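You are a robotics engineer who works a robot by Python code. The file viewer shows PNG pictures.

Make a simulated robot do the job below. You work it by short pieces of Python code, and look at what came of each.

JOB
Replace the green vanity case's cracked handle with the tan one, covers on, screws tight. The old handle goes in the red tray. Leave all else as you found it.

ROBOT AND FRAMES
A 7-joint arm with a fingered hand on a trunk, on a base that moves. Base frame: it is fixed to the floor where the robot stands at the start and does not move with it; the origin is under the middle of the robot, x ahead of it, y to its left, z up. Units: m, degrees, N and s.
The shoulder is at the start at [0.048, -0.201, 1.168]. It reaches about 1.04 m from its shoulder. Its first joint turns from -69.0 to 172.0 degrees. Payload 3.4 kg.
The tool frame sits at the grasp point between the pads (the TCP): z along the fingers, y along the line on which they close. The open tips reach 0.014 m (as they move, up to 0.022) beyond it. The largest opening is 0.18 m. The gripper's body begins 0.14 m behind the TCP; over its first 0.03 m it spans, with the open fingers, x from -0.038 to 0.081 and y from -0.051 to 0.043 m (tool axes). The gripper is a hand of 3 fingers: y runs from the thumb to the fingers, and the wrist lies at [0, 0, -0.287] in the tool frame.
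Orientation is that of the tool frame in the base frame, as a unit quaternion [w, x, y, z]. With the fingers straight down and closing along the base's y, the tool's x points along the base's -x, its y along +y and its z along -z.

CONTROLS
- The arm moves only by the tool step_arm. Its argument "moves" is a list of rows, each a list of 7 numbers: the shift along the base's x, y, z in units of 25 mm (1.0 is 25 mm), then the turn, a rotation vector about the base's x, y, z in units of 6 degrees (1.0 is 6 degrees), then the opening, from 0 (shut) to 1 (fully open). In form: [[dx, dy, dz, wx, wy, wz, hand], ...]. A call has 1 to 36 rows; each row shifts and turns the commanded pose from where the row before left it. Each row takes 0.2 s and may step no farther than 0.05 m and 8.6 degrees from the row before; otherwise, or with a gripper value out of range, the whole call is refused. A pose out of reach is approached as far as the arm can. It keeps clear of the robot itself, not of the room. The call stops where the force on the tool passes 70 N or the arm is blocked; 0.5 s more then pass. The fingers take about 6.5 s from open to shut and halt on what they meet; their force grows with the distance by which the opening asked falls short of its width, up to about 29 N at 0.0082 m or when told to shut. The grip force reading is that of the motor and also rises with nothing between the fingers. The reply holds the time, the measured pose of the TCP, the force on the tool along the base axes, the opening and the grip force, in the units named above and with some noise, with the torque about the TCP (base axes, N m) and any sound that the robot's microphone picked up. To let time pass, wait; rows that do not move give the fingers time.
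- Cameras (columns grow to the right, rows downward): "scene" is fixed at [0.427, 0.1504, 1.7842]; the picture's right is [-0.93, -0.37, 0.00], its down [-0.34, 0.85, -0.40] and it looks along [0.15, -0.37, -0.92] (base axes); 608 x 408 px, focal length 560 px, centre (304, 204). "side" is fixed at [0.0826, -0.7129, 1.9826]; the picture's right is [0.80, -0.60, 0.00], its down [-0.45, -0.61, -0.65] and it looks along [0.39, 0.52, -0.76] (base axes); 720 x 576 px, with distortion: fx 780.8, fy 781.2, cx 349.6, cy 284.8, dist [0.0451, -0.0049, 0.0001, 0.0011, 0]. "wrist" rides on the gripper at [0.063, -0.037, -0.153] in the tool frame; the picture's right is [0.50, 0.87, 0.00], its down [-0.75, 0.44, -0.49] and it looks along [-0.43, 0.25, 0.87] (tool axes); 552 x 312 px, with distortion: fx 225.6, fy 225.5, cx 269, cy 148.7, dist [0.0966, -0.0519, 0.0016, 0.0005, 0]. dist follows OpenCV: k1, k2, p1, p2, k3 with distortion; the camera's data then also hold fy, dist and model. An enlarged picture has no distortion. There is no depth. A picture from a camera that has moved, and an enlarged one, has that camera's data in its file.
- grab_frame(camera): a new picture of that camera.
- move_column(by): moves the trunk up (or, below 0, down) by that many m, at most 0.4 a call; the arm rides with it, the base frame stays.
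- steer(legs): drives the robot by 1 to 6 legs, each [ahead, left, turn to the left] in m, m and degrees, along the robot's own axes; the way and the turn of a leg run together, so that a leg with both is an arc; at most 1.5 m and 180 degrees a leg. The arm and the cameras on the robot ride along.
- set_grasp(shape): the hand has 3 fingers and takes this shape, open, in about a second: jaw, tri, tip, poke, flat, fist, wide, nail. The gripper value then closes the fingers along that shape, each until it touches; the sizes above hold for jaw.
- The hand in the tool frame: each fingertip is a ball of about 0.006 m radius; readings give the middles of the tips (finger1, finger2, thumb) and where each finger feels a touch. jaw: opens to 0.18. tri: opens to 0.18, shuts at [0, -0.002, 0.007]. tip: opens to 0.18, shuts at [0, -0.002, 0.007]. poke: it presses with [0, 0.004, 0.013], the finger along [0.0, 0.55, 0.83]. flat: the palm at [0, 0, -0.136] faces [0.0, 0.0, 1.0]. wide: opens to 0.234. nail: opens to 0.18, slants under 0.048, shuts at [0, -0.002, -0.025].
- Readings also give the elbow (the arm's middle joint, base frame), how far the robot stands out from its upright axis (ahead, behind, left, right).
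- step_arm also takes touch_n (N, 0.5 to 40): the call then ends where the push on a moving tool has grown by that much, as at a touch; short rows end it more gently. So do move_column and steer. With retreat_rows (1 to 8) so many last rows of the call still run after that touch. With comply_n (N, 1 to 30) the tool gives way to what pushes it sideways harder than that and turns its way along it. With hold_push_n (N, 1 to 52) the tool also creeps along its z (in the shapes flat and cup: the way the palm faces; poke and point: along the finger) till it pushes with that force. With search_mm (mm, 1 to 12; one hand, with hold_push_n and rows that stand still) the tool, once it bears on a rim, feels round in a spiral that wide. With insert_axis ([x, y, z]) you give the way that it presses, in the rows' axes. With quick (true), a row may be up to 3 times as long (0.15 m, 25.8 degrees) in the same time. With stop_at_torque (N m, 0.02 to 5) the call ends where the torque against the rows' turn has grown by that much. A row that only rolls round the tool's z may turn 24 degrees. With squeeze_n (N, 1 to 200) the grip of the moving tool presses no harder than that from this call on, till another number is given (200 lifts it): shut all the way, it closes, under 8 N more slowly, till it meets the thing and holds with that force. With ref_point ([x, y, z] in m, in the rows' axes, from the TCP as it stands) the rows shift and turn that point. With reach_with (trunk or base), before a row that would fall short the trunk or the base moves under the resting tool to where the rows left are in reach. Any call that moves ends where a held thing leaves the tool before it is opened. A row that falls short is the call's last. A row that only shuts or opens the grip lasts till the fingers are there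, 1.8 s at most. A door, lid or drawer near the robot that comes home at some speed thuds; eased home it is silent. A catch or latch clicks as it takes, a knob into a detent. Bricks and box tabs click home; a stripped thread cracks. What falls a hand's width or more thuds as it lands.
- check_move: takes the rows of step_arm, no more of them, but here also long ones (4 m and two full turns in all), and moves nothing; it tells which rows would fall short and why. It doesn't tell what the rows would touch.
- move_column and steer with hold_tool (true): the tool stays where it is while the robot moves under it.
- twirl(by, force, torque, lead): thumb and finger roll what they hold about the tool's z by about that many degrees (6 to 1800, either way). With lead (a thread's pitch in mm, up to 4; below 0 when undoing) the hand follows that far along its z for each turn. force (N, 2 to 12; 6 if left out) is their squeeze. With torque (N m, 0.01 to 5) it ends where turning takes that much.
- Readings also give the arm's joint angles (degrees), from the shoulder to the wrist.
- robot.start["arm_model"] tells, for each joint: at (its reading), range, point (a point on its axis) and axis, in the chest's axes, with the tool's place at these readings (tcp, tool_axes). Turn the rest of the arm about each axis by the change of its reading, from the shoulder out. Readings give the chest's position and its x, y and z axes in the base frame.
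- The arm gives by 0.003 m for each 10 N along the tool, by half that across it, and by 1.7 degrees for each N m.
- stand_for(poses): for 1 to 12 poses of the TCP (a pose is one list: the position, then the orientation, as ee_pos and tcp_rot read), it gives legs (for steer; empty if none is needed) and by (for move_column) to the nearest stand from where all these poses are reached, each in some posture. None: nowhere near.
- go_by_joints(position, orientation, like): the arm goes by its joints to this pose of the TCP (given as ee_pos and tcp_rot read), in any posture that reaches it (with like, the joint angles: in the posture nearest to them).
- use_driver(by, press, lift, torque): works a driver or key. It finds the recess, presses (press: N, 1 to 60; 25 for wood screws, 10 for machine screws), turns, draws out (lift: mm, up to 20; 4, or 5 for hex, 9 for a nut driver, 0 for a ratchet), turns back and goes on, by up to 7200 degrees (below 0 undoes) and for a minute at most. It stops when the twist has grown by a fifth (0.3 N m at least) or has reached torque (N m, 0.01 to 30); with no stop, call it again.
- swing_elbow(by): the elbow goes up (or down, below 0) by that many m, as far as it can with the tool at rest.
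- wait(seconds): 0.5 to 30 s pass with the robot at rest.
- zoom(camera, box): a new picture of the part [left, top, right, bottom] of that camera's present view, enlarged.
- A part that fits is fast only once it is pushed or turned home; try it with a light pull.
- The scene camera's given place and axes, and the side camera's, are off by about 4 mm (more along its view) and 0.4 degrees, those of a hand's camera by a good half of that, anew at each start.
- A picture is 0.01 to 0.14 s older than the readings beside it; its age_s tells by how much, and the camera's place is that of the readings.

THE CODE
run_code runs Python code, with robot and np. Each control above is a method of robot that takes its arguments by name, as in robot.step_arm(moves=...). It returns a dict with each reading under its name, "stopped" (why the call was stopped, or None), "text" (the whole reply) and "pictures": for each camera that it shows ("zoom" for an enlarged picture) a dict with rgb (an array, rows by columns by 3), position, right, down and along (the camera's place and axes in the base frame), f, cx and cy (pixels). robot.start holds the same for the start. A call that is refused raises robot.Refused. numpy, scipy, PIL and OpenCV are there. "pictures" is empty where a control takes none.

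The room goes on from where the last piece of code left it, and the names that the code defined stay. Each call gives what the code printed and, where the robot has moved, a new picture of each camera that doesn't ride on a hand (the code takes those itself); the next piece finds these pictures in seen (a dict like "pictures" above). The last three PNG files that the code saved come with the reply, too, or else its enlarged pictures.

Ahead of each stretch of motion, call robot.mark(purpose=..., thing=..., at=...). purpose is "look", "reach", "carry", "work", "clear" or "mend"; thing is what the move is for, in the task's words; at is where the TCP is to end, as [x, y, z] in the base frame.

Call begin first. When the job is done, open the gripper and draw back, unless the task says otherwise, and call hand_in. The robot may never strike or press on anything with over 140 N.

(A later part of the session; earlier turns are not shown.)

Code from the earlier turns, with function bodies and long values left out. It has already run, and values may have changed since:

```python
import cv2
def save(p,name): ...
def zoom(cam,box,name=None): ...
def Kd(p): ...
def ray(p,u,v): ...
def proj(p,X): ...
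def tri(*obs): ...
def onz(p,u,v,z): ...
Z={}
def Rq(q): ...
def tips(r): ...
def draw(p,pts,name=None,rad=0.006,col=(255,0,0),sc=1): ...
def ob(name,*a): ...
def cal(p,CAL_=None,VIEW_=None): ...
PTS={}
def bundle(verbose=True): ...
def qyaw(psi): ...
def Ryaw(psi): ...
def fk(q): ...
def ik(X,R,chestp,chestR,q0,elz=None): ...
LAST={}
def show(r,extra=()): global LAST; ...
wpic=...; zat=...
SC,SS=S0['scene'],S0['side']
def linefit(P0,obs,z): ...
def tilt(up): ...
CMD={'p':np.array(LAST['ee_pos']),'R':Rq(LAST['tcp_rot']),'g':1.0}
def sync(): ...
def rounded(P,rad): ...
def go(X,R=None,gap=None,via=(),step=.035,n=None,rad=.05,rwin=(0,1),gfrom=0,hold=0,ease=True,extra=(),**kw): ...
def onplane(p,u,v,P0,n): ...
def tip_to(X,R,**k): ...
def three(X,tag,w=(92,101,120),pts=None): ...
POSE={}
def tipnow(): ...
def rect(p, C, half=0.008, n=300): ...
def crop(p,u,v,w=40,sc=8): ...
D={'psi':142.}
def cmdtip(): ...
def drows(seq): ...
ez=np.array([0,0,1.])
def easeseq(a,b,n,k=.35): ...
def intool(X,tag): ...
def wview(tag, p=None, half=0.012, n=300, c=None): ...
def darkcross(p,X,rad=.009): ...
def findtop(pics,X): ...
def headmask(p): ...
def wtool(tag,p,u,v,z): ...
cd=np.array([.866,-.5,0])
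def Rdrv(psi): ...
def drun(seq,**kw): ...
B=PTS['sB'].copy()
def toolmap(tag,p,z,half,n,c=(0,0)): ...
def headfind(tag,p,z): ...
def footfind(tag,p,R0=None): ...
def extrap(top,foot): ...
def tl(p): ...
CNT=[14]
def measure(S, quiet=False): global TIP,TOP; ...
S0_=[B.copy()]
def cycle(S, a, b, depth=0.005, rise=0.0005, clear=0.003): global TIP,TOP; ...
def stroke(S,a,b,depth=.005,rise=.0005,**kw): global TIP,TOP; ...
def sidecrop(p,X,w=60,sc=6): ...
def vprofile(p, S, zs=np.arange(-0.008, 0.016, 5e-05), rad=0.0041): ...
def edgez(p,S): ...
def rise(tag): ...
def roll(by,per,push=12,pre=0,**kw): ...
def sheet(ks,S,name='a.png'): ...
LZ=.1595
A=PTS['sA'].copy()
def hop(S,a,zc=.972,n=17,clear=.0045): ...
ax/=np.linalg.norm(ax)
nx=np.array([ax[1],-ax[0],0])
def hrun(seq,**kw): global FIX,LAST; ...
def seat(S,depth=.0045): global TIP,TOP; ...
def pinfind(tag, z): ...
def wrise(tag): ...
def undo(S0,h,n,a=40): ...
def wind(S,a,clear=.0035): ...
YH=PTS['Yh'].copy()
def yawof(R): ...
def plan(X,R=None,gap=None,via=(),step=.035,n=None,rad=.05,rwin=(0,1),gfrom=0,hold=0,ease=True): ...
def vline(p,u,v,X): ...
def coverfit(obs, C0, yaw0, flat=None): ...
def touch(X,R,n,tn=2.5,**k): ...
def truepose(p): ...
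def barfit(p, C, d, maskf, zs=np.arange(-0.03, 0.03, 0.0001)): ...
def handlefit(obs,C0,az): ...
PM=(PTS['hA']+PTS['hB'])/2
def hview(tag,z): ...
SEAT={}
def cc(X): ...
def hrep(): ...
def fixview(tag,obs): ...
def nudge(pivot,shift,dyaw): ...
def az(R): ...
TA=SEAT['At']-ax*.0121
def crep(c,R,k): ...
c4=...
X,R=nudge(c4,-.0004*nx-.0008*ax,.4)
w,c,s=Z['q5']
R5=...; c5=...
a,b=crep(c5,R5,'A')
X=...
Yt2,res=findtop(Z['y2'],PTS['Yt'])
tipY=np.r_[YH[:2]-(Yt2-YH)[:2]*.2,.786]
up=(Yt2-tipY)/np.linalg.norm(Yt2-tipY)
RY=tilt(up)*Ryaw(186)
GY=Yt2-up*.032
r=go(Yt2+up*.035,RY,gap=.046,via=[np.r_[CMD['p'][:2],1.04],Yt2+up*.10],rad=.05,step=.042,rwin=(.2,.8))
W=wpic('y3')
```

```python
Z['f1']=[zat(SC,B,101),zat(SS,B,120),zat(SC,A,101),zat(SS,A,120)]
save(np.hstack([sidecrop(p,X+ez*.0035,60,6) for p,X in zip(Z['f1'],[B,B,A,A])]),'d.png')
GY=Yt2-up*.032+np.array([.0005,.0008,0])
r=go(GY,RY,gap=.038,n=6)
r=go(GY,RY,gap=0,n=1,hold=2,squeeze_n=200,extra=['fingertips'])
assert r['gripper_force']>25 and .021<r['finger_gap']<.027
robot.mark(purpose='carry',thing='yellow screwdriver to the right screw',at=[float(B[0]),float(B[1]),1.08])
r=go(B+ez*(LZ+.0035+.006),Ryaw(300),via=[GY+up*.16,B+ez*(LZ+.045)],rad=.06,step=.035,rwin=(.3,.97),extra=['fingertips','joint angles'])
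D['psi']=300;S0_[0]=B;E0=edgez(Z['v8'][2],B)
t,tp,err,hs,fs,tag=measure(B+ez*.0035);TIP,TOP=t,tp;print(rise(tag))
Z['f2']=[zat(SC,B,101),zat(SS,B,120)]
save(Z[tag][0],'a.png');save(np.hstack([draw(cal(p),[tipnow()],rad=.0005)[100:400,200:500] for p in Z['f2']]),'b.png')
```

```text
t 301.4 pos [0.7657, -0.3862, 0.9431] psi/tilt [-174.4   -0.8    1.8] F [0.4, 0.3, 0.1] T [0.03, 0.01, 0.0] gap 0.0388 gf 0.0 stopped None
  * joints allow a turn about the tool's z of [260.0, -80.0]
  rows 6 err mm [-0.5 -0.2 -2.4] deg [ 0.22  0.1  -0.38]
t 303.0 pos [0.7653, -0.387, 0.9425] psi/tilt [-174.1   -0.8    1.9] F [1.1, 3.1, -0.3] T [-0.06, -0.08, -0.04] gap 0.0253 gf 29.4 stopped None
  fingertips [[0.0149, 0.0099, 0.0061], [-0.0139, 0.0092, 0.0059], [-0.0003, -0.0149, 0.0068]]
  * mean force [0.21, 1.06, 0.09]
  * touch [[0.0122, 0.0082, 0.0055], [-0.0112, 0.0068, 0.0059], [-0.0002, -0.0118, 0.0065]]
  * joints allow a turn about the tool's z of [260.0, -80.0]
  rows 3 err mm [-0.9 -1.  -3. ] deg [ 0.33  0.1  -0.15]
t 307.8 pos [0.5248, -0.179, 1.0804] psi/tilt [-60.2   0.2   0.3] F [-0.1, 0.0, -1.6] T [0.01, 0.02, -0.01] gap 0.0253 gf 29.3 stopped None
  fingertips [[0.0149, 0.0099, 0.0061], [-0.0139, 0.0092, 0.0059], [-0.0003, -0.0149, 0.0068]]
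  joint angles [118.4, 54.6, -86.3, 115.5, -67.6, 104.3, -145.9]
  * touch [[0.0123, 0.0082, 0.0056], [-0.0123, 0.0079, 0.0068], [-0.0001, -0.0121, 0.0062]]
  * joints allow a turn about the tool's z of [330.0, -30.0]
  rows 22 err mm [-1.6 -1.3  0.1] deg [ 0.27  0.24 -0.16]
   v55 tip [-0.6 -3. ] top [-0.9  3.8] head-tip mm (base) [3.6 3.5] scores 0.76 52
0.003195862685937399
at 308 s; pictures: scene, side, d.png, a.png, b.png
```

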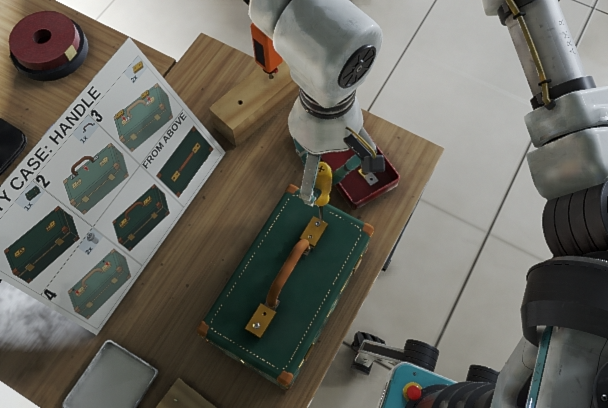

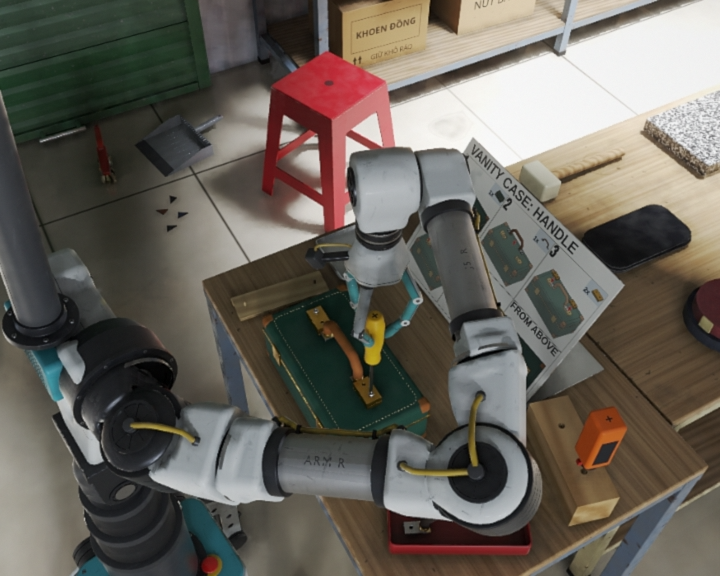

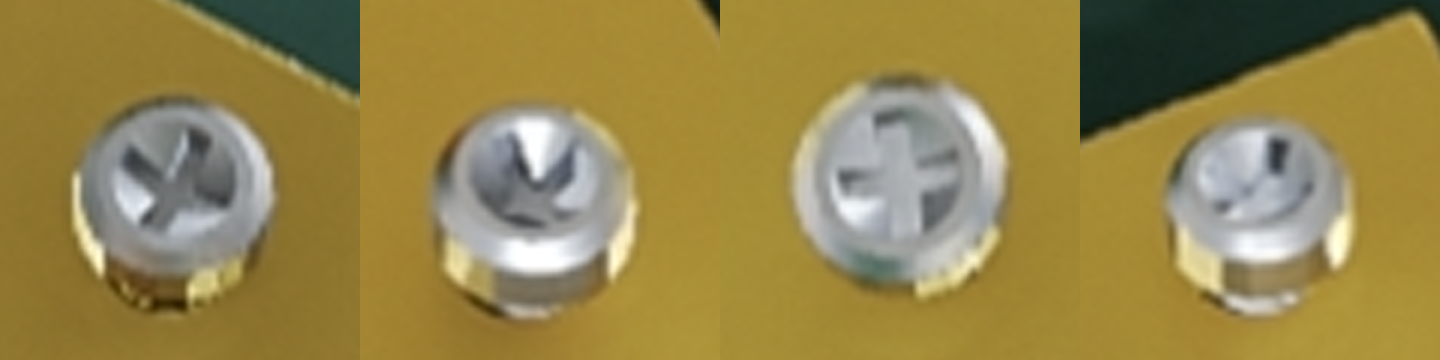

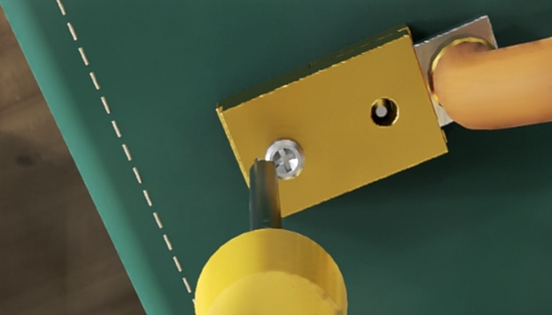

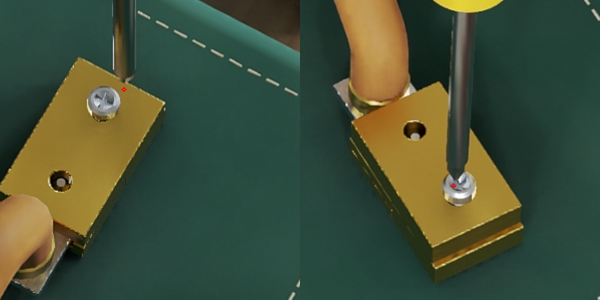

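```python
POSE['f2']=truepose(Z[tag][0])
t,res=tri((cal(Z['f2'][0]),323.5,185),(cal(Z['f2'][1]),357,281));print('tip',intool(t,'f2'),intool(t,tag),res,'rel. to head',t-B-ez*.0035)
Pn=POSE['f2'][0];W=wpic('f2');pp=[zat(W,Pn+ez*.035,120),zat(SC,Pn+ez*.035,101),zat(SS,Pn+ez*.035,120)]
tt,res=findtop(pp,Pn+POSE['f2'][1].apply([0,.003,-.035]));print('top',intool(tt,'f2'),res)
save(np.hstack([crop(Z['f2'][0],323,185,50,8),crop(Z['f2'][1],357,281,50,8)]),'a.png')
DZ=-.003;LZ=.1595+DZ
def footfind(tag,p,R0=124):
    im,Xt=toolmap(tag,p,.069+DZ,.018,361);g=im.astype(np.float32)
    gr=cv2.GaussianBlur(g,(0,0),1.0);gx=cv2.Sobel(gr,-1,1,0);gy=cv2.Sobel(gr,-1,0,1);e=np.sqrt((gx**2+gy**2).sum(-1))**.7
    yy,xx=np.mgrid[-135:136,-135:136];k=(np.abs(np.hypot(xx,yy)-R0)<0.8)&(yy<-15);sc=cv2.filter2D(e,-1,(k/k.sum()).astype(np.float32),borderType=cv2.BORDER_CONSTANT)
    sc[:130]=sc[-130:]=0;sc[:,:130]=sc[:,-130:]=0
    i,j=np.unravel_index(sc.argmax(),sc.shape);return Xt[i,j],float(sc.max())
def extrap(top,foot): return top+(foot-top)*(LZ-top[2])/(foot[2]-top[2])
def measure(S,quiet=False):
    CNT[0]+=1;tag='v%d'%CNT[0];W=wpic(tag);POSE[tag]=(np.array(LAST['ee_pos']),Rq(LAST['tcp_rot']));P_,R_=POSE[tag]
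    p=zat(W,P_+R_.apply([0,0,.16]),92);pt=zat(W,P_+R_.apply([0,0,-.035]),120);Z[tag]=[p,pt,zat(SS,S0_[0],120)]
    tp=wtool('tool',tl(pt),*darkcross(tl(pt),np.array([0,.002,-.032+DZ])),-.032+DZ);ft,fs=footfind('tool',tl(p));t=extrap(tp,ft)+.001*cd
    h,hs=headfind('tool',tl(p),intool(S,tag)[2]+.001)
    err=R_.apply(np.r_[(h-t)[:2],0])
    if not quiet: print('  ',tag,'tip',(t[:2]*1e3).round(1),'top',(tp[:2]*1e3).round(1),'head-tip mm (base)',(err[:2]*1e3).round(1),'scores',round(hs,2),round(fs))
    return t,tp,err,hs,fs,tag
t,tp,err,hs,fs,tag=measure(B+ez*.0035);TIP,TOP=t,tp
```

```text
tip [-0.0004 -0.0033  0.159 ] [-0.0014 -0.0028  0.1576] [0.0003 0.0003] rel. to head [-0.004  -0.0031  0.0081]
top [-0.0017  0.0051 -0.0332] [0.002  0.0059 0.004 ]
   v56 tip [-0.6 -3. ] top [0.8 2.8] head-tip mm (base) [3.6 3.4] scores 0.76 60
at 308 s; pictures: a.png
```

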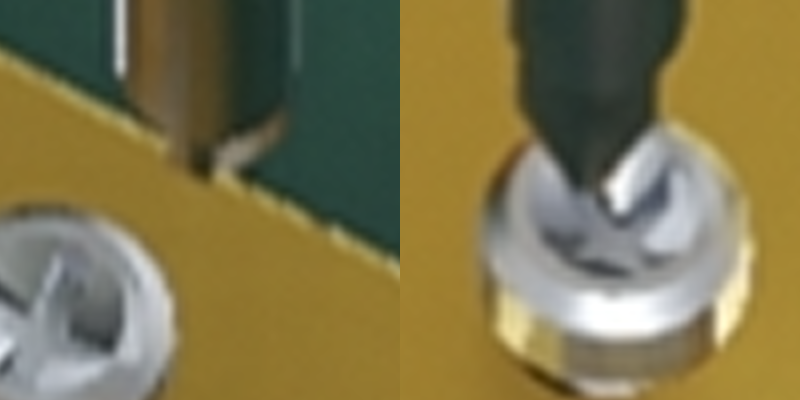

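```python
CMD['p'][:2]+=np.array([-.0008,-.0006])
robot.mark(purpose='work',thing='tighten the right screw',at=[float(B[0]),float(B[1]),1.065])
S=B+ez*.0034
seat(S,depth=.004);t0=measure(S)[-1];print('rise',rise(t0))
ok=LAST['contact_force'][2]<12 and .0025<rise(t0)<.0045
if ok:
    r=roll(-270,13.5,push=11,pre=1,stop_at_torque=.3);t1=measure(S)[-1];print('rise',rise(t1))
    sheet(['v56',t0,t1],B+ez*.002)
```

```text
v57 tip [-0.6 -3. ] top [0.8 2.8] head-tip mm (base) [3.6 3.4] scores 0.76 57
   seated F [0.3, 0.0, 4.4]
   v58 tip [-1.6 -0.6] top [0.6 2.4] head-tip mm (base) [-0.4 -0.2] scores 0.82 59
rise 0.0031779067612948695
t 314.0 pos [0.5273, -0.1767, 1.0658] psi/tilt [29.8  0.2 -0.2] F [0.9, 0.6, 9.9] T [-0.05, 0.0, 0.01] gap 0.0259 gf 28.8 stopped None
    {}
   v59 tip [-0.2 -0.7] top [0.1 1.8] head-tip mm (base) [-0.5 -0.7] scores 0.84 54
rise 0.0025912372534163492
at 314 s; pictures: scene, side, a.png
```

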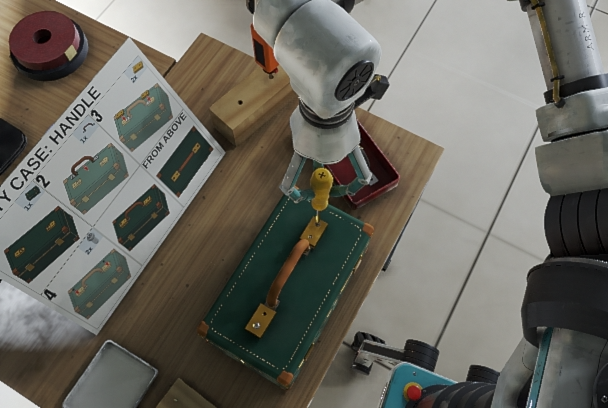

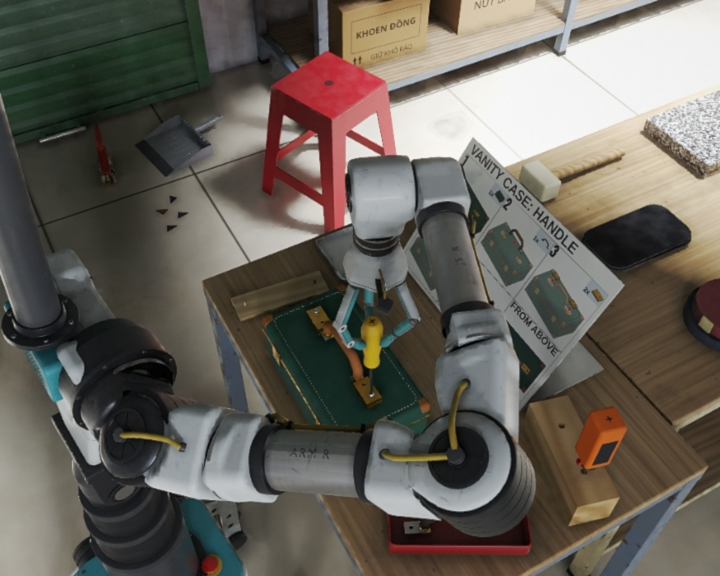

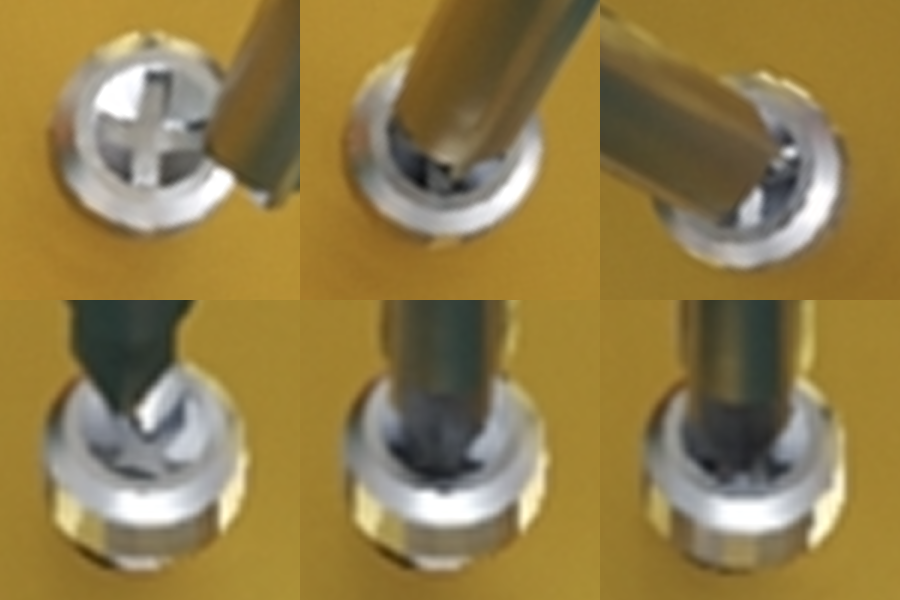

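```python
def drive(S0,h,a,vis='end'):
    tags=[]
    while h>.0007:
        S=S0+ez*h;wind(S,a);t0=seat(S,depth=.0045)
        if vis=='start':
            h2=rise(t0);print('rise at start mm',round(h2*1e3,2));tags.append(t0)
            if abs(h2-h)>.0003: return h2,tags,'seated'
            h=h2
        r=roll(-270,18,pre=1,stop_at_torque=.3)
        if r['stopped']: return h,tags,'stopped'
        if vis=='end':
            t1=measure(S,quiet=True)[-1];tags.append(t1);h2=rise(t1);print('rise mm',round(h2*1e3,2));d=h-h2
            if not .0003<d<.0008: return h2,tags,'odd'
            h=h2
        else: h-=.000525
    return h,tags,'ok'
hB,tags,stt=drive(B,.00259,300);print(stt)
sheet(tags,B+ez*.001)
```

```text
v60 tip [-0.2  0.4] top [0.4 1.1] head-tip mm (base) [-0.1 -1.2] scores 0.81 54
   seated F [0.4, 0.2, 1.0]
t 322.1 pos [0.5261, -0.1764, 1.0659] psi/tilt [30.3 -0.3 -0.3] F [0.0, -0.3, 12.6] T [-0.13, 0.01, 0.04] gap 0.0261 gf 29.0 stopped None
    {}
rise mm 2.04
   v62 tip [-0.5  3.3] top [ 0.6 -0.7] head-tip mm (base) [-2.7 -1.9] scores 0.82 57
   seated F [-0.6, -0.1, 5.6]
t 330.8 pos [0.526, -0.1769, 1.0663] psi/tilt [30.  -0.5 -0.4] F [-0.8, -0.6, 10.4] T [-0.07, 0.0, 0.01] gap 0.026 gf 28.9 stopped None
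    {}
rise mm 1.45
   v64 tip [-0.5  2.9] top [ 0.5 -0.6] head-tip mm (base) [-2.4 -2.3] scores 0.85 54
   seated F [0.0, 0.0, 7.8]
t 339.6 pos [0.5249, -0.1763, 1.0652] psi/tilt [30.3  0.1 -0.3] F [1.0, 0.2, 10.0] T [-0.04, 0.0, 0.0] gap 0.0263 gf 29.3 stopped None
    {}
rise mm 0.85
   v66 tip [-0.3  2.7] top [ 0.5 -0.4] head-tip mm (base) [-1.3 -1. ] scores 0.83 54
   seated F [-1.0, 0.4, 6.8]
t 348.1 pos [0.5269, -0.1768, 1.0651] psi/tilt [30.1 -0.  -0.1] F [0.3, -0.1, 10.5] T [-0.1, 0.0, 0.02] gap 0.0265 gf 29.2 stopped None
    {}
rise mm 0.33
ok
at 348 s; pictures: scene, side, a.png
```

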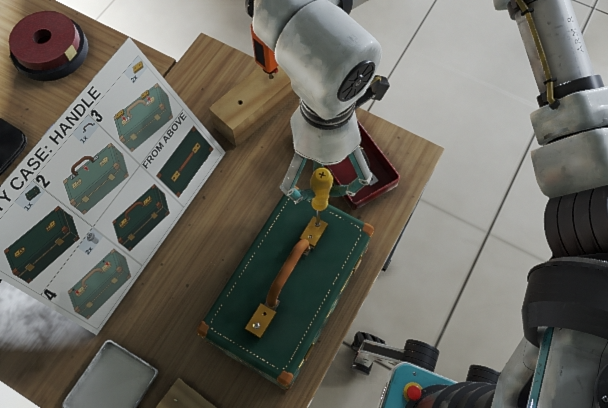

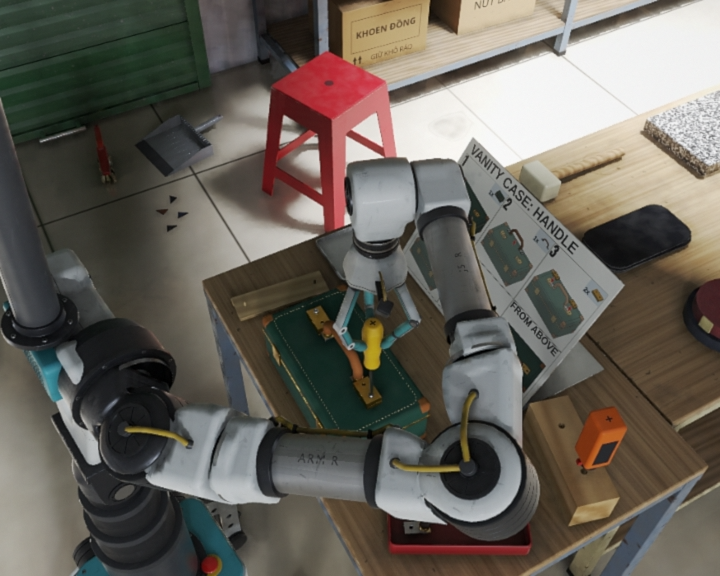

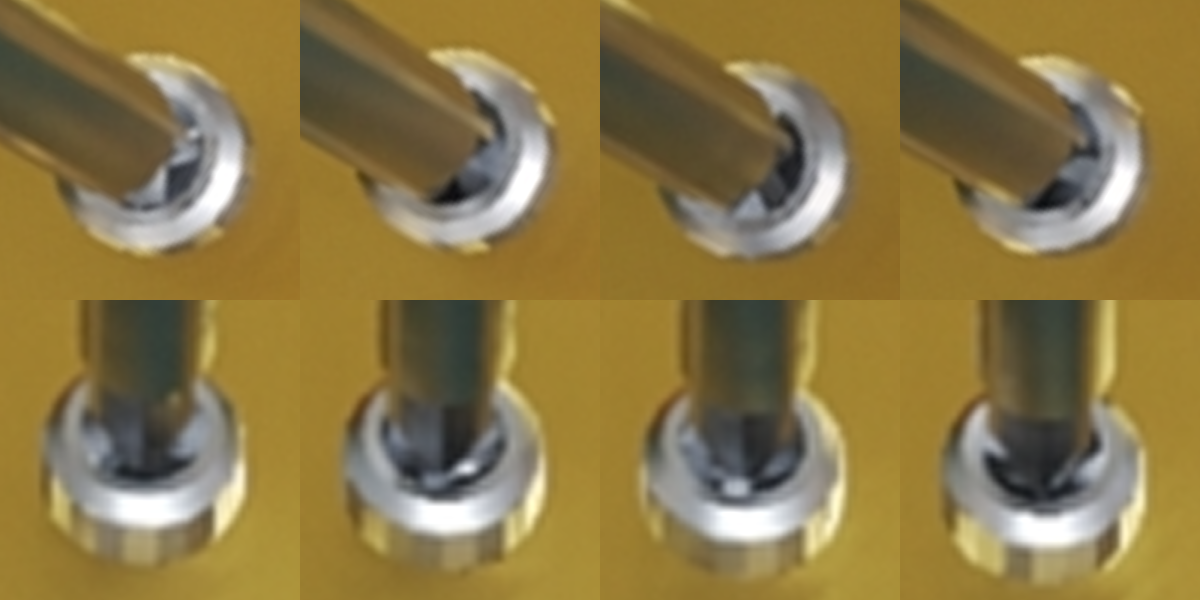

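```python
S=B+ez*.0003;wind(S,300);seat(S,depth=.005)
r=roll(-264,8,push=16,pre=1,stop_at_torque=.25);t1=measure(S)[-1];print('rise',rise(t1),D['psi']);print(r['text'])
sheet(['v8',t1],B)
```

```text
v68 tip [-0.4  2.4] top [ 0.5 -0.2] head-tip mm (base) [-0.6  0. ] scores 0.81 58
   seated F [-0.7, 0.2, 9.6]
t 360.0 pos [0.5268, -0.1763, 1.0638] psi/tilt [36.1 -0.2  0.1] F [-1.2, -0.7, 16.3] T [-0.08, 0.0, 0.02] gap 0.0264 gf 29.0 stopped None
    {}
   v69 tip [ 1.1 -0.1] top [-0.6  1. ] head-tip mm (base) [-0.3 -0.3] scores 0.85 54
rise -8.78553154250734e-05 36.0
time_s: 360.0
ee_pos: [0.5268, -0.1763, 1.0638]
tcp_rot: [0.002, -0.31, 0.951, 0.0]
contact_force: [-1.2, -0.7, 16.3]
torque: [-0.08, 0.0, 0.02]
finger_gap: 0.0264
gripper_force: 29.0
shape: jaw
fingertips: [[0.0137, 0.0094, 0.0057], [-0.0144, 0.0082, 0.0047], [-0.0001, -0.0159, 0.0065]]
touch: [[0.0123, 0.0062, 0.0049], [-0.012, 0.0063, 0.0042], [0.0006, -0.0125, 0.0062]]
joint angles: [122.5, 55.1, -93.7, 117.0, -68.0, 99.5, 116.9]
elbow: [0.3976, -0.4998, 1.2813]
joints allow a turn about the tool's z of: [60.0, -290.0]
trunk travel left (down, up): [-0.279, 0.263]
robot x, y, heading: [0.1286, 0.0015, -0.2]
stands out: [0.503, 0.272, 0.237, 0.574]
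chest position: [0.1608, -0.0045, 1.1725]
chest axes: [[0.9957, -0.0011, -0.0929], [0.0015, 1.0, 0.0039], [0.0929, -0.004, 0.9957]]
at 360 s; pictures: scene, side, a.png
```

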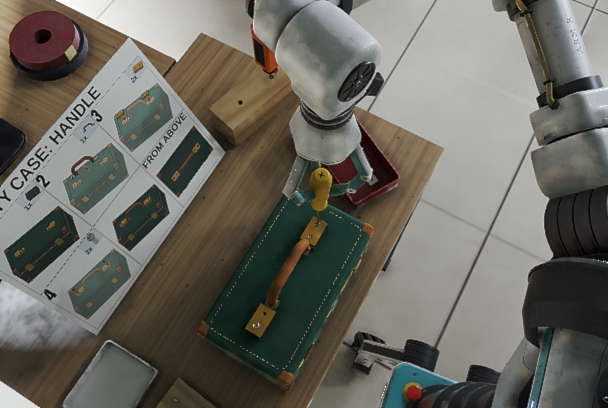

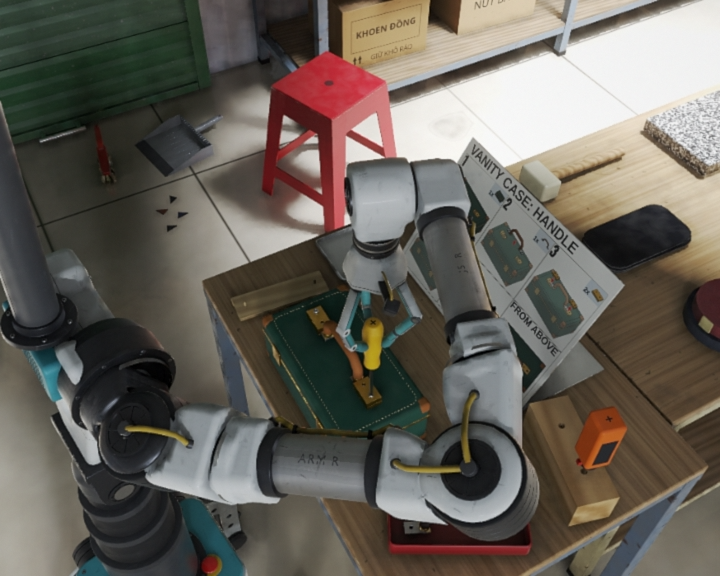

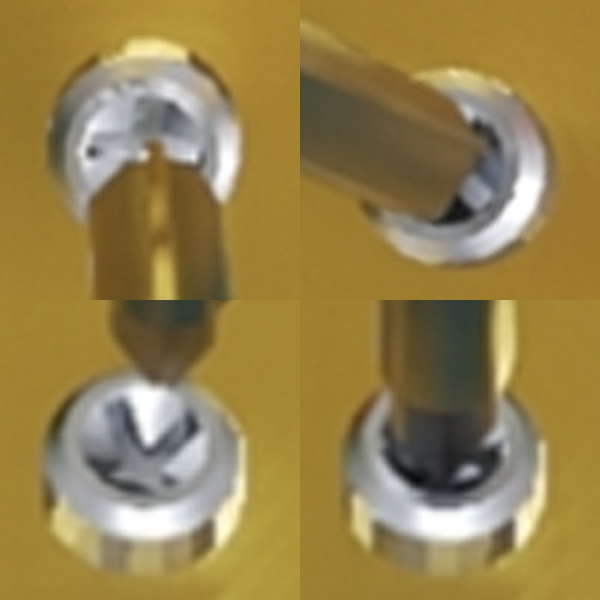

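```python
r=roll(-36,3,push=20,pre=1,stop_at_torque=.12);t2=measure(S)[-1];print('rise',rise(t2),D['psi'],r['joint angles'])
sheet(['v68',t1,t2],B)
save(np.vstack([Z['v56'][1]['rgb'],Z[t2][1]['rgb']]),'b.png')
```

```text
t 363.1 pos [0.5267, -0.1758, 1.0634] psi/tilt [0.1 0.  0.3] F [-0.2, 0.0, 18.5] T [0.02, 0.02, 0.04] gap 0.0275 gf 28.8 stopped None
    {}
   v70 tip [ 0.  -1.9] top [-0.4  3.1] head-tip mm (base) [-0.3 -0.3] scores 0.88 54
rise -6.827046233515177e-05 0.0 [124.2, 55.2, -96.0, 116.9, -67.2, 98.3, 152.3]
at 363 s; pictures: scene, side, a.png, b.png
```

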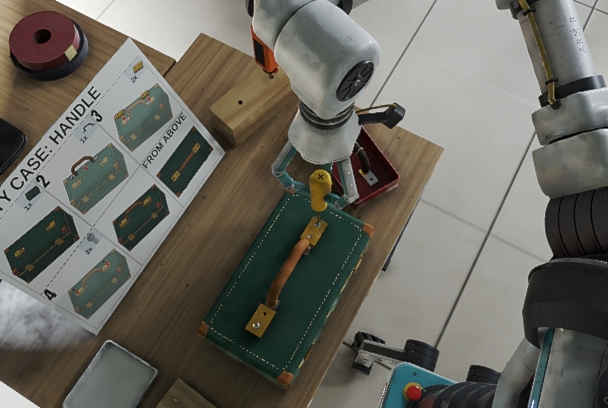

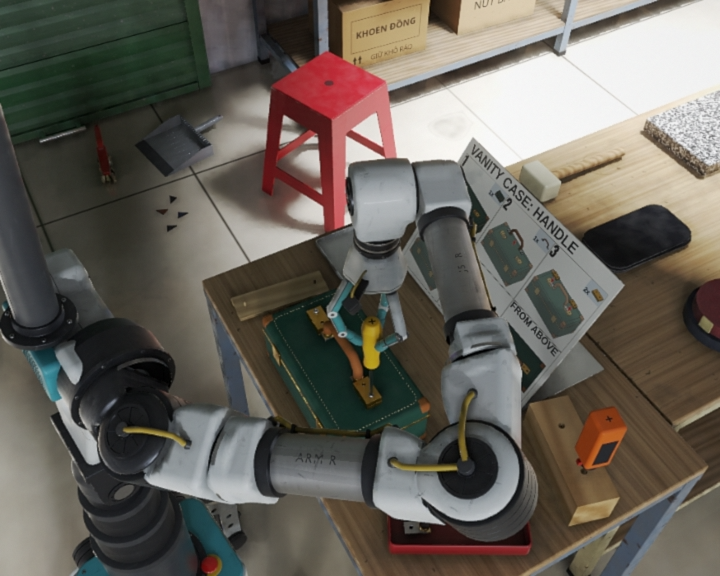

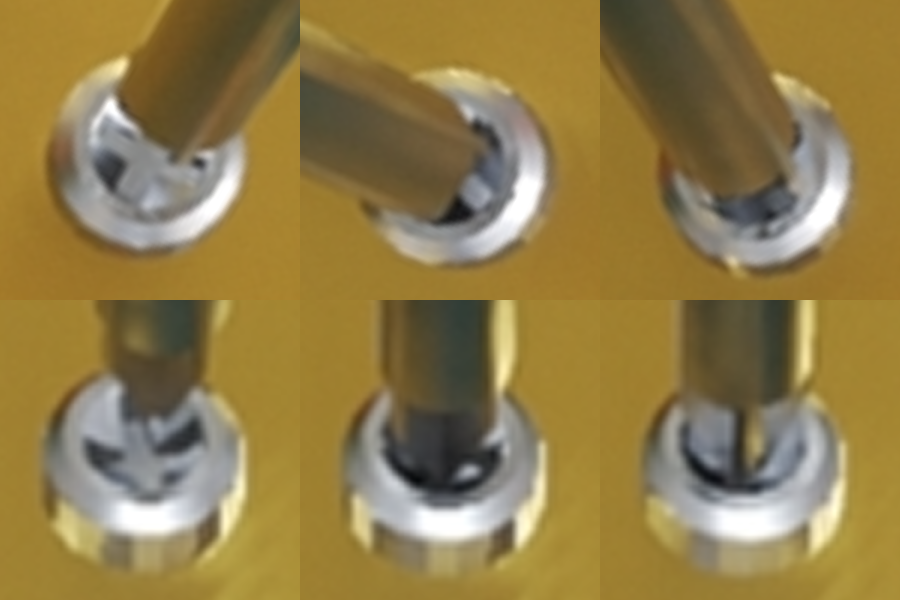

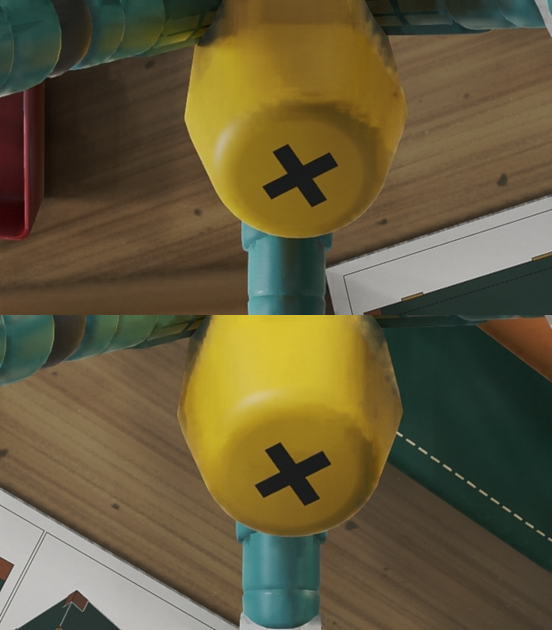

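```python
Z['g1']=[zat(SC,B,101)]
def shift(p,q,C,half=.02):
    a=cv2.cvtColor(rect(p,C,half,400),cv2.COLOR_RGB2GRAY).astype(np.float32);b=cv2.cvtColor(rect(q,C,half,400),cv2.COLOR_RGB2GRAY).astype(np.float32)
    M=np.eye(2,3,dtype=np.float32);cv2.findTransformECC(a,b,M,cv2.MOTION_TRANSLATION);return (-M[::-1,2]*half*2/400*1e3).round(2)
print('case shift mm',shift(Z['v8'][2],Z[t2][2],PM+nx*.05-ax*.125-ez*.017,.015),shift(Z['v8'][1],Z['g1'][0],PM+nx*.055-ax*.125-ez*.017,.012))
save(np.vstack([np.hstack([sidecrop(Z[k][2],B,44,8) for k in ['v9','v68','v69','v70']]),np.hstack([sidecrop(Z['v9'][1],B,44,8),sidecrop(Z['g1'][0],B,44,8),rect(Z['v69'][0],B,.006,352),rect(Z['v70'][0],B,.006,352)])]),'a.png')
```

```text
case shift mm [0.01 0.  ] [-0.01  0.01]
at 363 s; pictures: a.png
```

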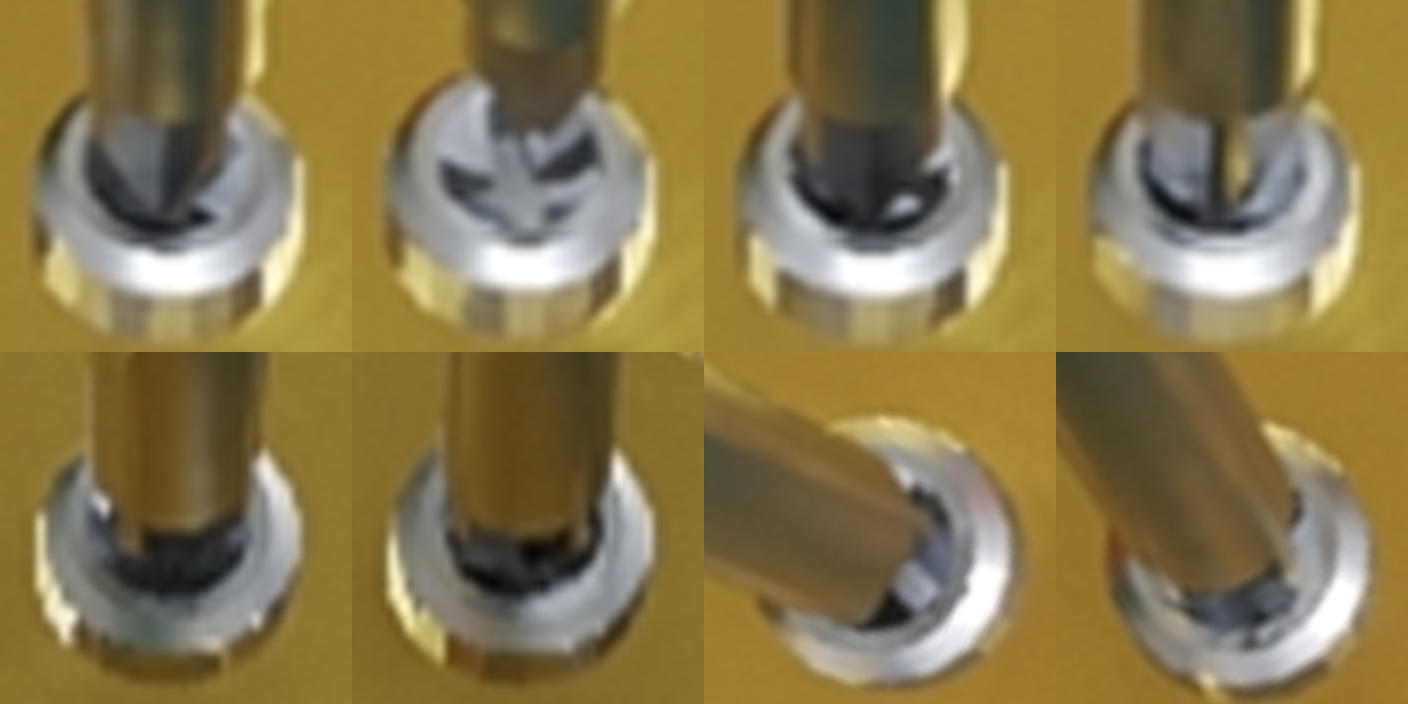

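```python
S=B.copy();wind(S,250,clear=.005);t3=measure(S)[-1];print(rise(t3));Z['g2']=[zat(SC,B,101)]
save(np.vstack([np.hstack([sidecrop(Z[k][2],B,44,8) for k in ['v8','v68',t3]]),np.hstack([rect(Z['w6'],B,.006,352),rect(Z['g2'][0],B,.006,352),rect(Z[t3][0],B,.006,352)])]),'a.png')
```

```text
v71 tip [-0.9 -2.8] top [0.6 3.1] head-tip mm (base) [ 4.7 -0.6] scores 0.7 46
1.883932630162167e-05
at 366 s; pictures: scene, side, a.png
```

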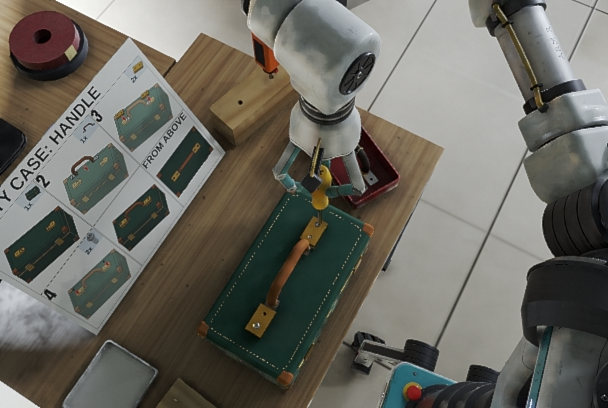

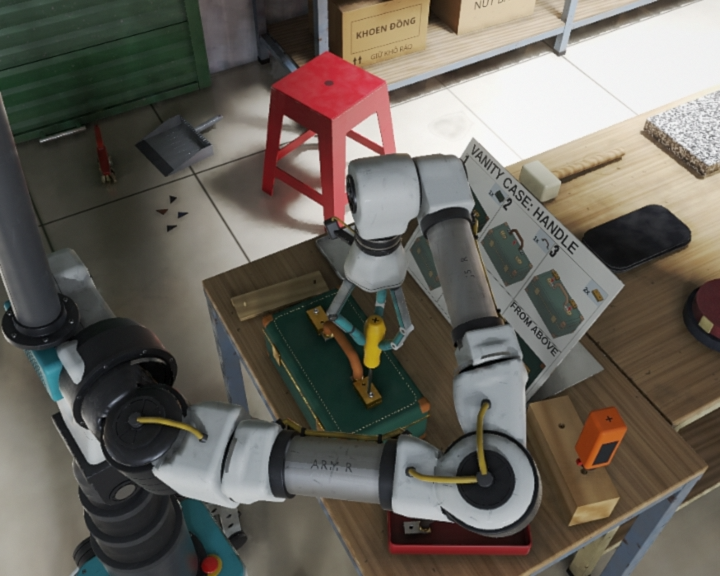

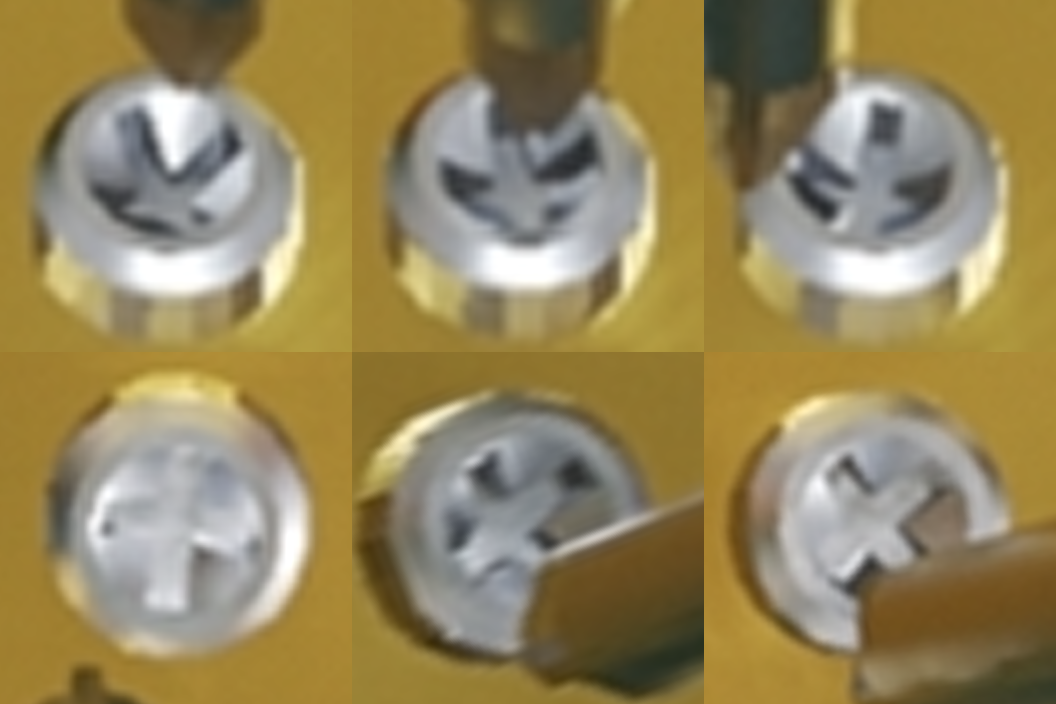

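```python
seat(S,depth=.0055);tags=[measure(S)[-1]]
for i in range(5):
    r=roll(-6,3,push=16,pre=2 if i==0 else 0,stop_at_torque=.3);tags.append(measure(S)[-1])
    if r['stopped'] or r['torque'][2]>.35: break
sheet(tags,B)
```

```text
v72 tip [-0.9 -2.8] top [0.6 3.1] head-tip mm (base) [ 4.7 -0.6] scores 0.7 45
   seated F [0.5, -0.3, 10.7]
   v73 tip [-0.1 -0.1] top [-0.   2.7] head-tip mm (base) [-0.2 -0.1] scores 0.77 44
t 369.0 pos [0.5266, -0.177, 1.0641] psi/tilt [-115.7    0.     0.5] F [1.0, -1.2, 15.4] T [-0.05, -0.08, 0.01] gap 0.0271 gf 28.7 stopped None
    {}
   v74 tip [-0.6 -0.2] top [-0.   2.8] head-tip mm (base) [-0.1 -0.2] scores 0.75 41
t 369.8 pos [0.5262, -0.1778, 1.0643] psi/tilt [-121.8   -0.2    0.4] F [0.5, -0.5, 14.2] T [-0.04, -0.11, 0.03] gap 0.0271 gf 28.7 stopped None
    {}
   v75 tip [-0.8  0.1] top [0.2 2.8] head-tip mm (base) [-0.2 -0.2] scores 0.78 41
t 370.8 pos [0.5265, -0.1775, 1.0644] psi/tilt [-127.9   -0.2    0.6] F [0.7, -0.7, 14.9] T [-0.05, -0.09, 0.0] gap 0.0271 gf 29.1 stopped None
    {}
   v76 tip [-1.5 -0.2] top [0.2 2.8] head-tip mm (base) [-0.  -0.3] scores 0.79 40
t 371.8 pos [0.526, -0.1775, 1.0644] psi/tilt [-133.8   -0.2    0.5] F [0.5, -0.1, 14.4] T [-0.05, -0.07, 0.01] gap 0.0268 gf 29.5 stopped None
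    {}
   v77 tip [-0.6  0.6] top [0.  2.4] head-tip mm (base) [-0.2 -0.4] scores 0.74 44
t 372.7 pos [0.5264, -0.1776, 1.0642] psi/tilt [-139.9   -0.3    0.5] F [0.7, -1.1, 15.9] T [-0.04, -0.06, -0.02] gap 0.0268 gf 29.3 stopped None
    {}
   v78 tip [-1.2  0.4] top [0.2 2.4] head-tip mm (base) [-0.1 -0.3] scores 0.77 42
at 373 s; pictures: scene, side, a.png
```

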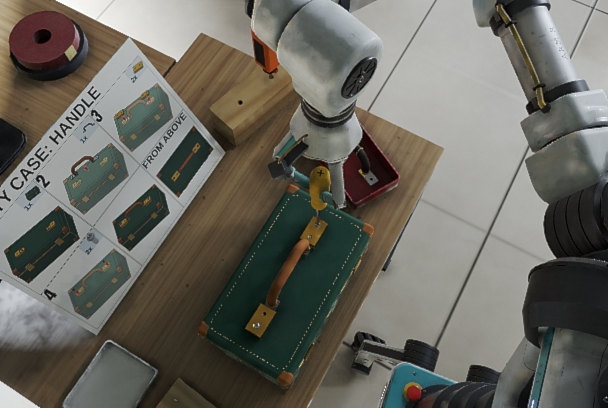

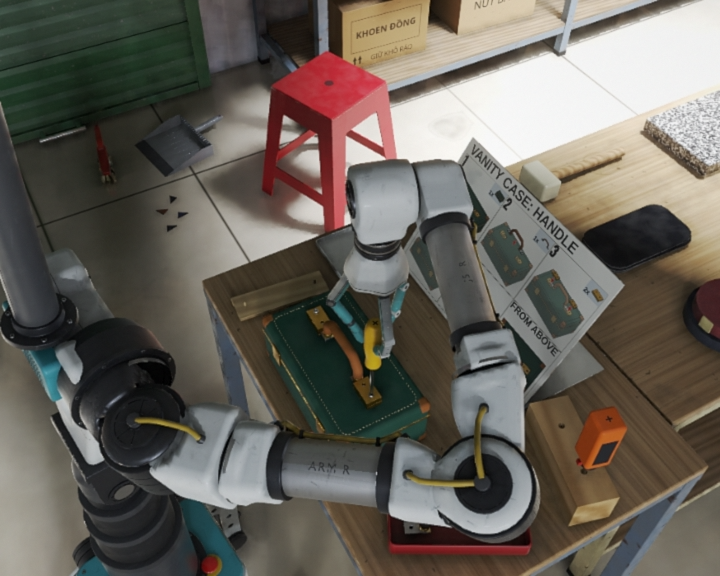

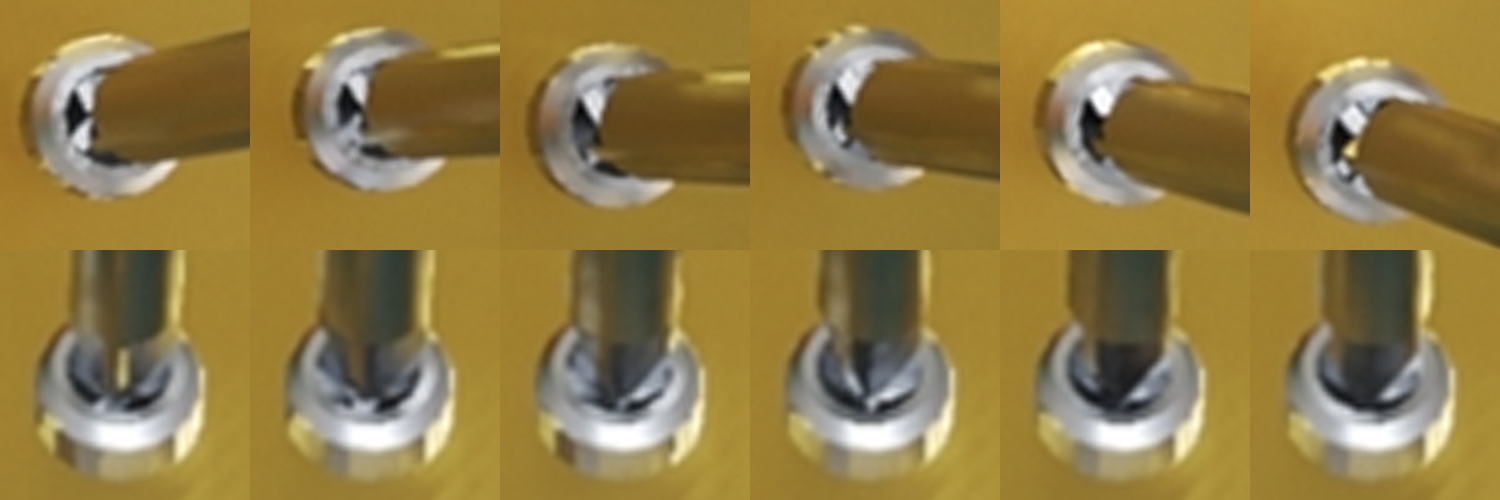

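```python
r=roll(-100,4,push=28,pre=3,stop_at_torque=.1);t4=measure(S)[-1];print(rise(t4),D['psi'],r['fingertips'])
sheet(['v73','v78',t4],B)
```

```text
t 377.5 pos [0.5261, -0.1783, 1.0234] psi/tilt [151.8   0.1   0.5] F [0.5, 0.6, -0.6] T [-0.02, -0.03, -0.05] gap 0.0 gf 29.1 stopped stopped in row 22: the held thing left the tool; the commanded pose is now the measured one
    {'heard': 'thud, thud', 'stopped in row 22': 'the held thing left the tool; the commanded pose is now the measured one'}
Traceback (most recent call last):
  File "code105", line 2, in <module>
    r=roll(-100,4,push=28,pre=3,stop_at_torque=.1);t4=measure(S)[-1];print(rise(t4),D['psi'],r['fingertips'])
                                                      ~~~~~~~^^^
  File "code97", line 18, in measure
    tp=wtool('tool',tl(pt),*darkcross(tl(pt),np.array([0,.002,-.032+DZ])),-.032+DZ);ft,fs=footfind('tool',tl(p));t=extrap(tp,ft)+.001*cd
TypeError: Value after * must be an iterable, not NoneType
at 378 s; pictures: scene, side, 826_zoom.png, 827_zoom.png, 828_zoom.png
```

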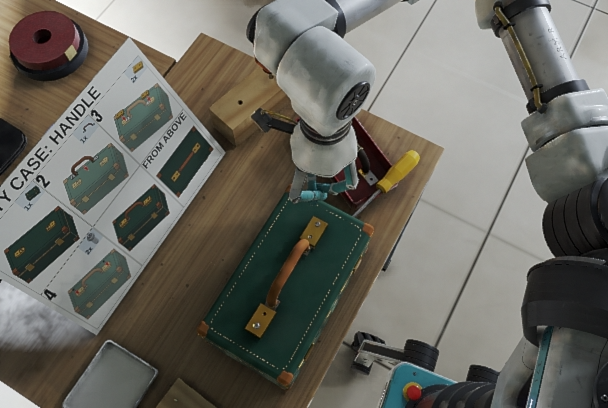

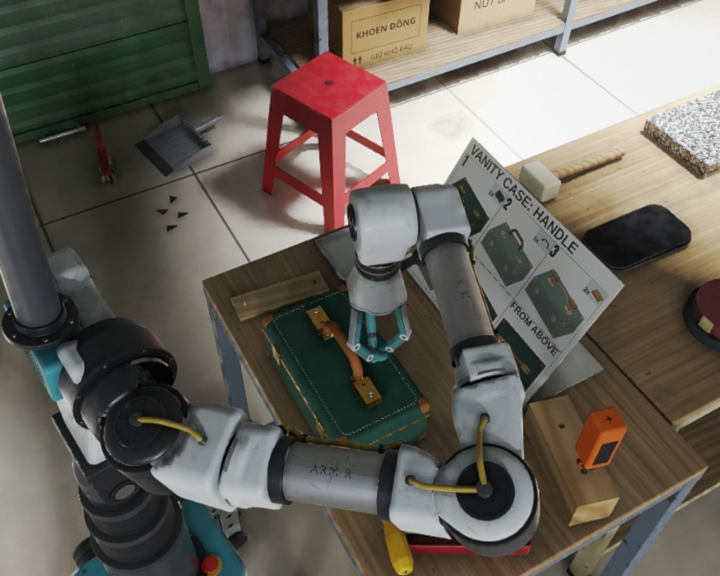

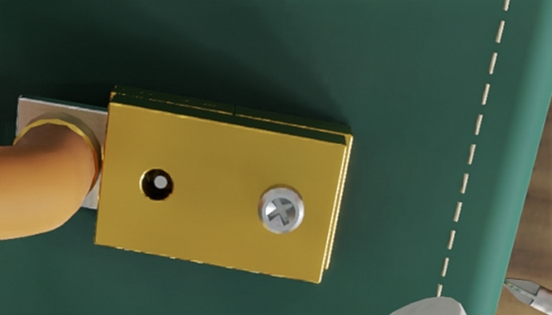

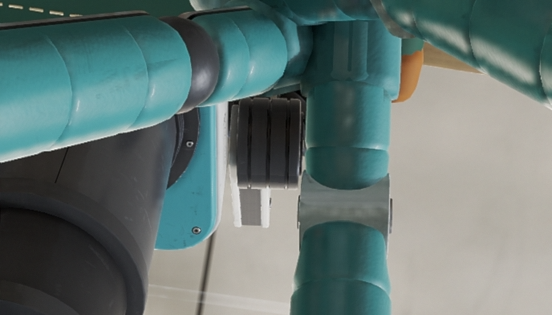

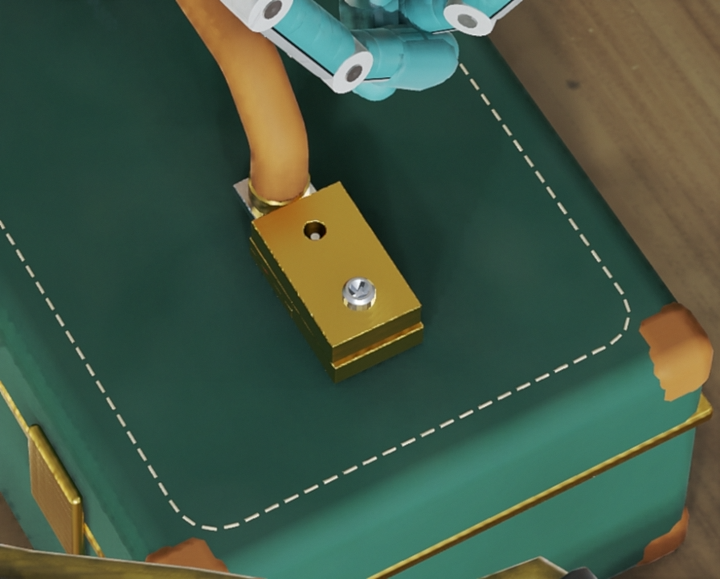

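```python
sync();CMD['g']=0;print(LAST['text'])
W=wpic('d1');save(cv2.resize(W['rgb'],None,fx=2,fy=2),'a.png')
Xd=np.array([.44,-.36,.81])
Z['d1']=[zat(W,Xd,200),zat(SC,Xd,170,'b.png'),zat(SS,Xd,150,'c.png')]
```

```text
time_s: 377.5
ee_pos: [0.5261, -0.1783, 1.0234]
tcp_rot: [-0.004, 0.97, -0.244, -0.002]
contact_force: [0.5, 0.6, -0.6]
torque: [-0.02, -0.03, -0.05]
finger_gap: 0.0
gripper_force: 29.1
shape: jaw
fingertips: [[0.0005, -0.0124, 0.005], [0.0163, 0.0029, 0.0008], [0.0005, 0.0057, 0.0042]]
joint angles: [109.7, 56.4, -84.2, 119.6, -74.0, 101.2, 3.4]
elbow: [0.4056, -0.5025, 1.2358]
joints allow a turn about the tool's z of: [170.0, -170.0]
trunk travel left (down, up): [-0.28, 0.263]
robot x, y, heading: [0.1286, 0.0015, -0.2]
stands out: [0.505, 0.272, 0.237, 0.581]
chest position: [0.1623, -0.0058, 1.1736]
chest axes: [[0.9956, -0.001, -0.094], [0.0015, 1.0, 0.0046], [0.094, -0.0047, 0.9956]]
heard: thud, thud
stopped in row 22: the held thing left the tool; the commanded pose is now the measured one
at 381 s; pictures: a.png, b.png, c.png
```

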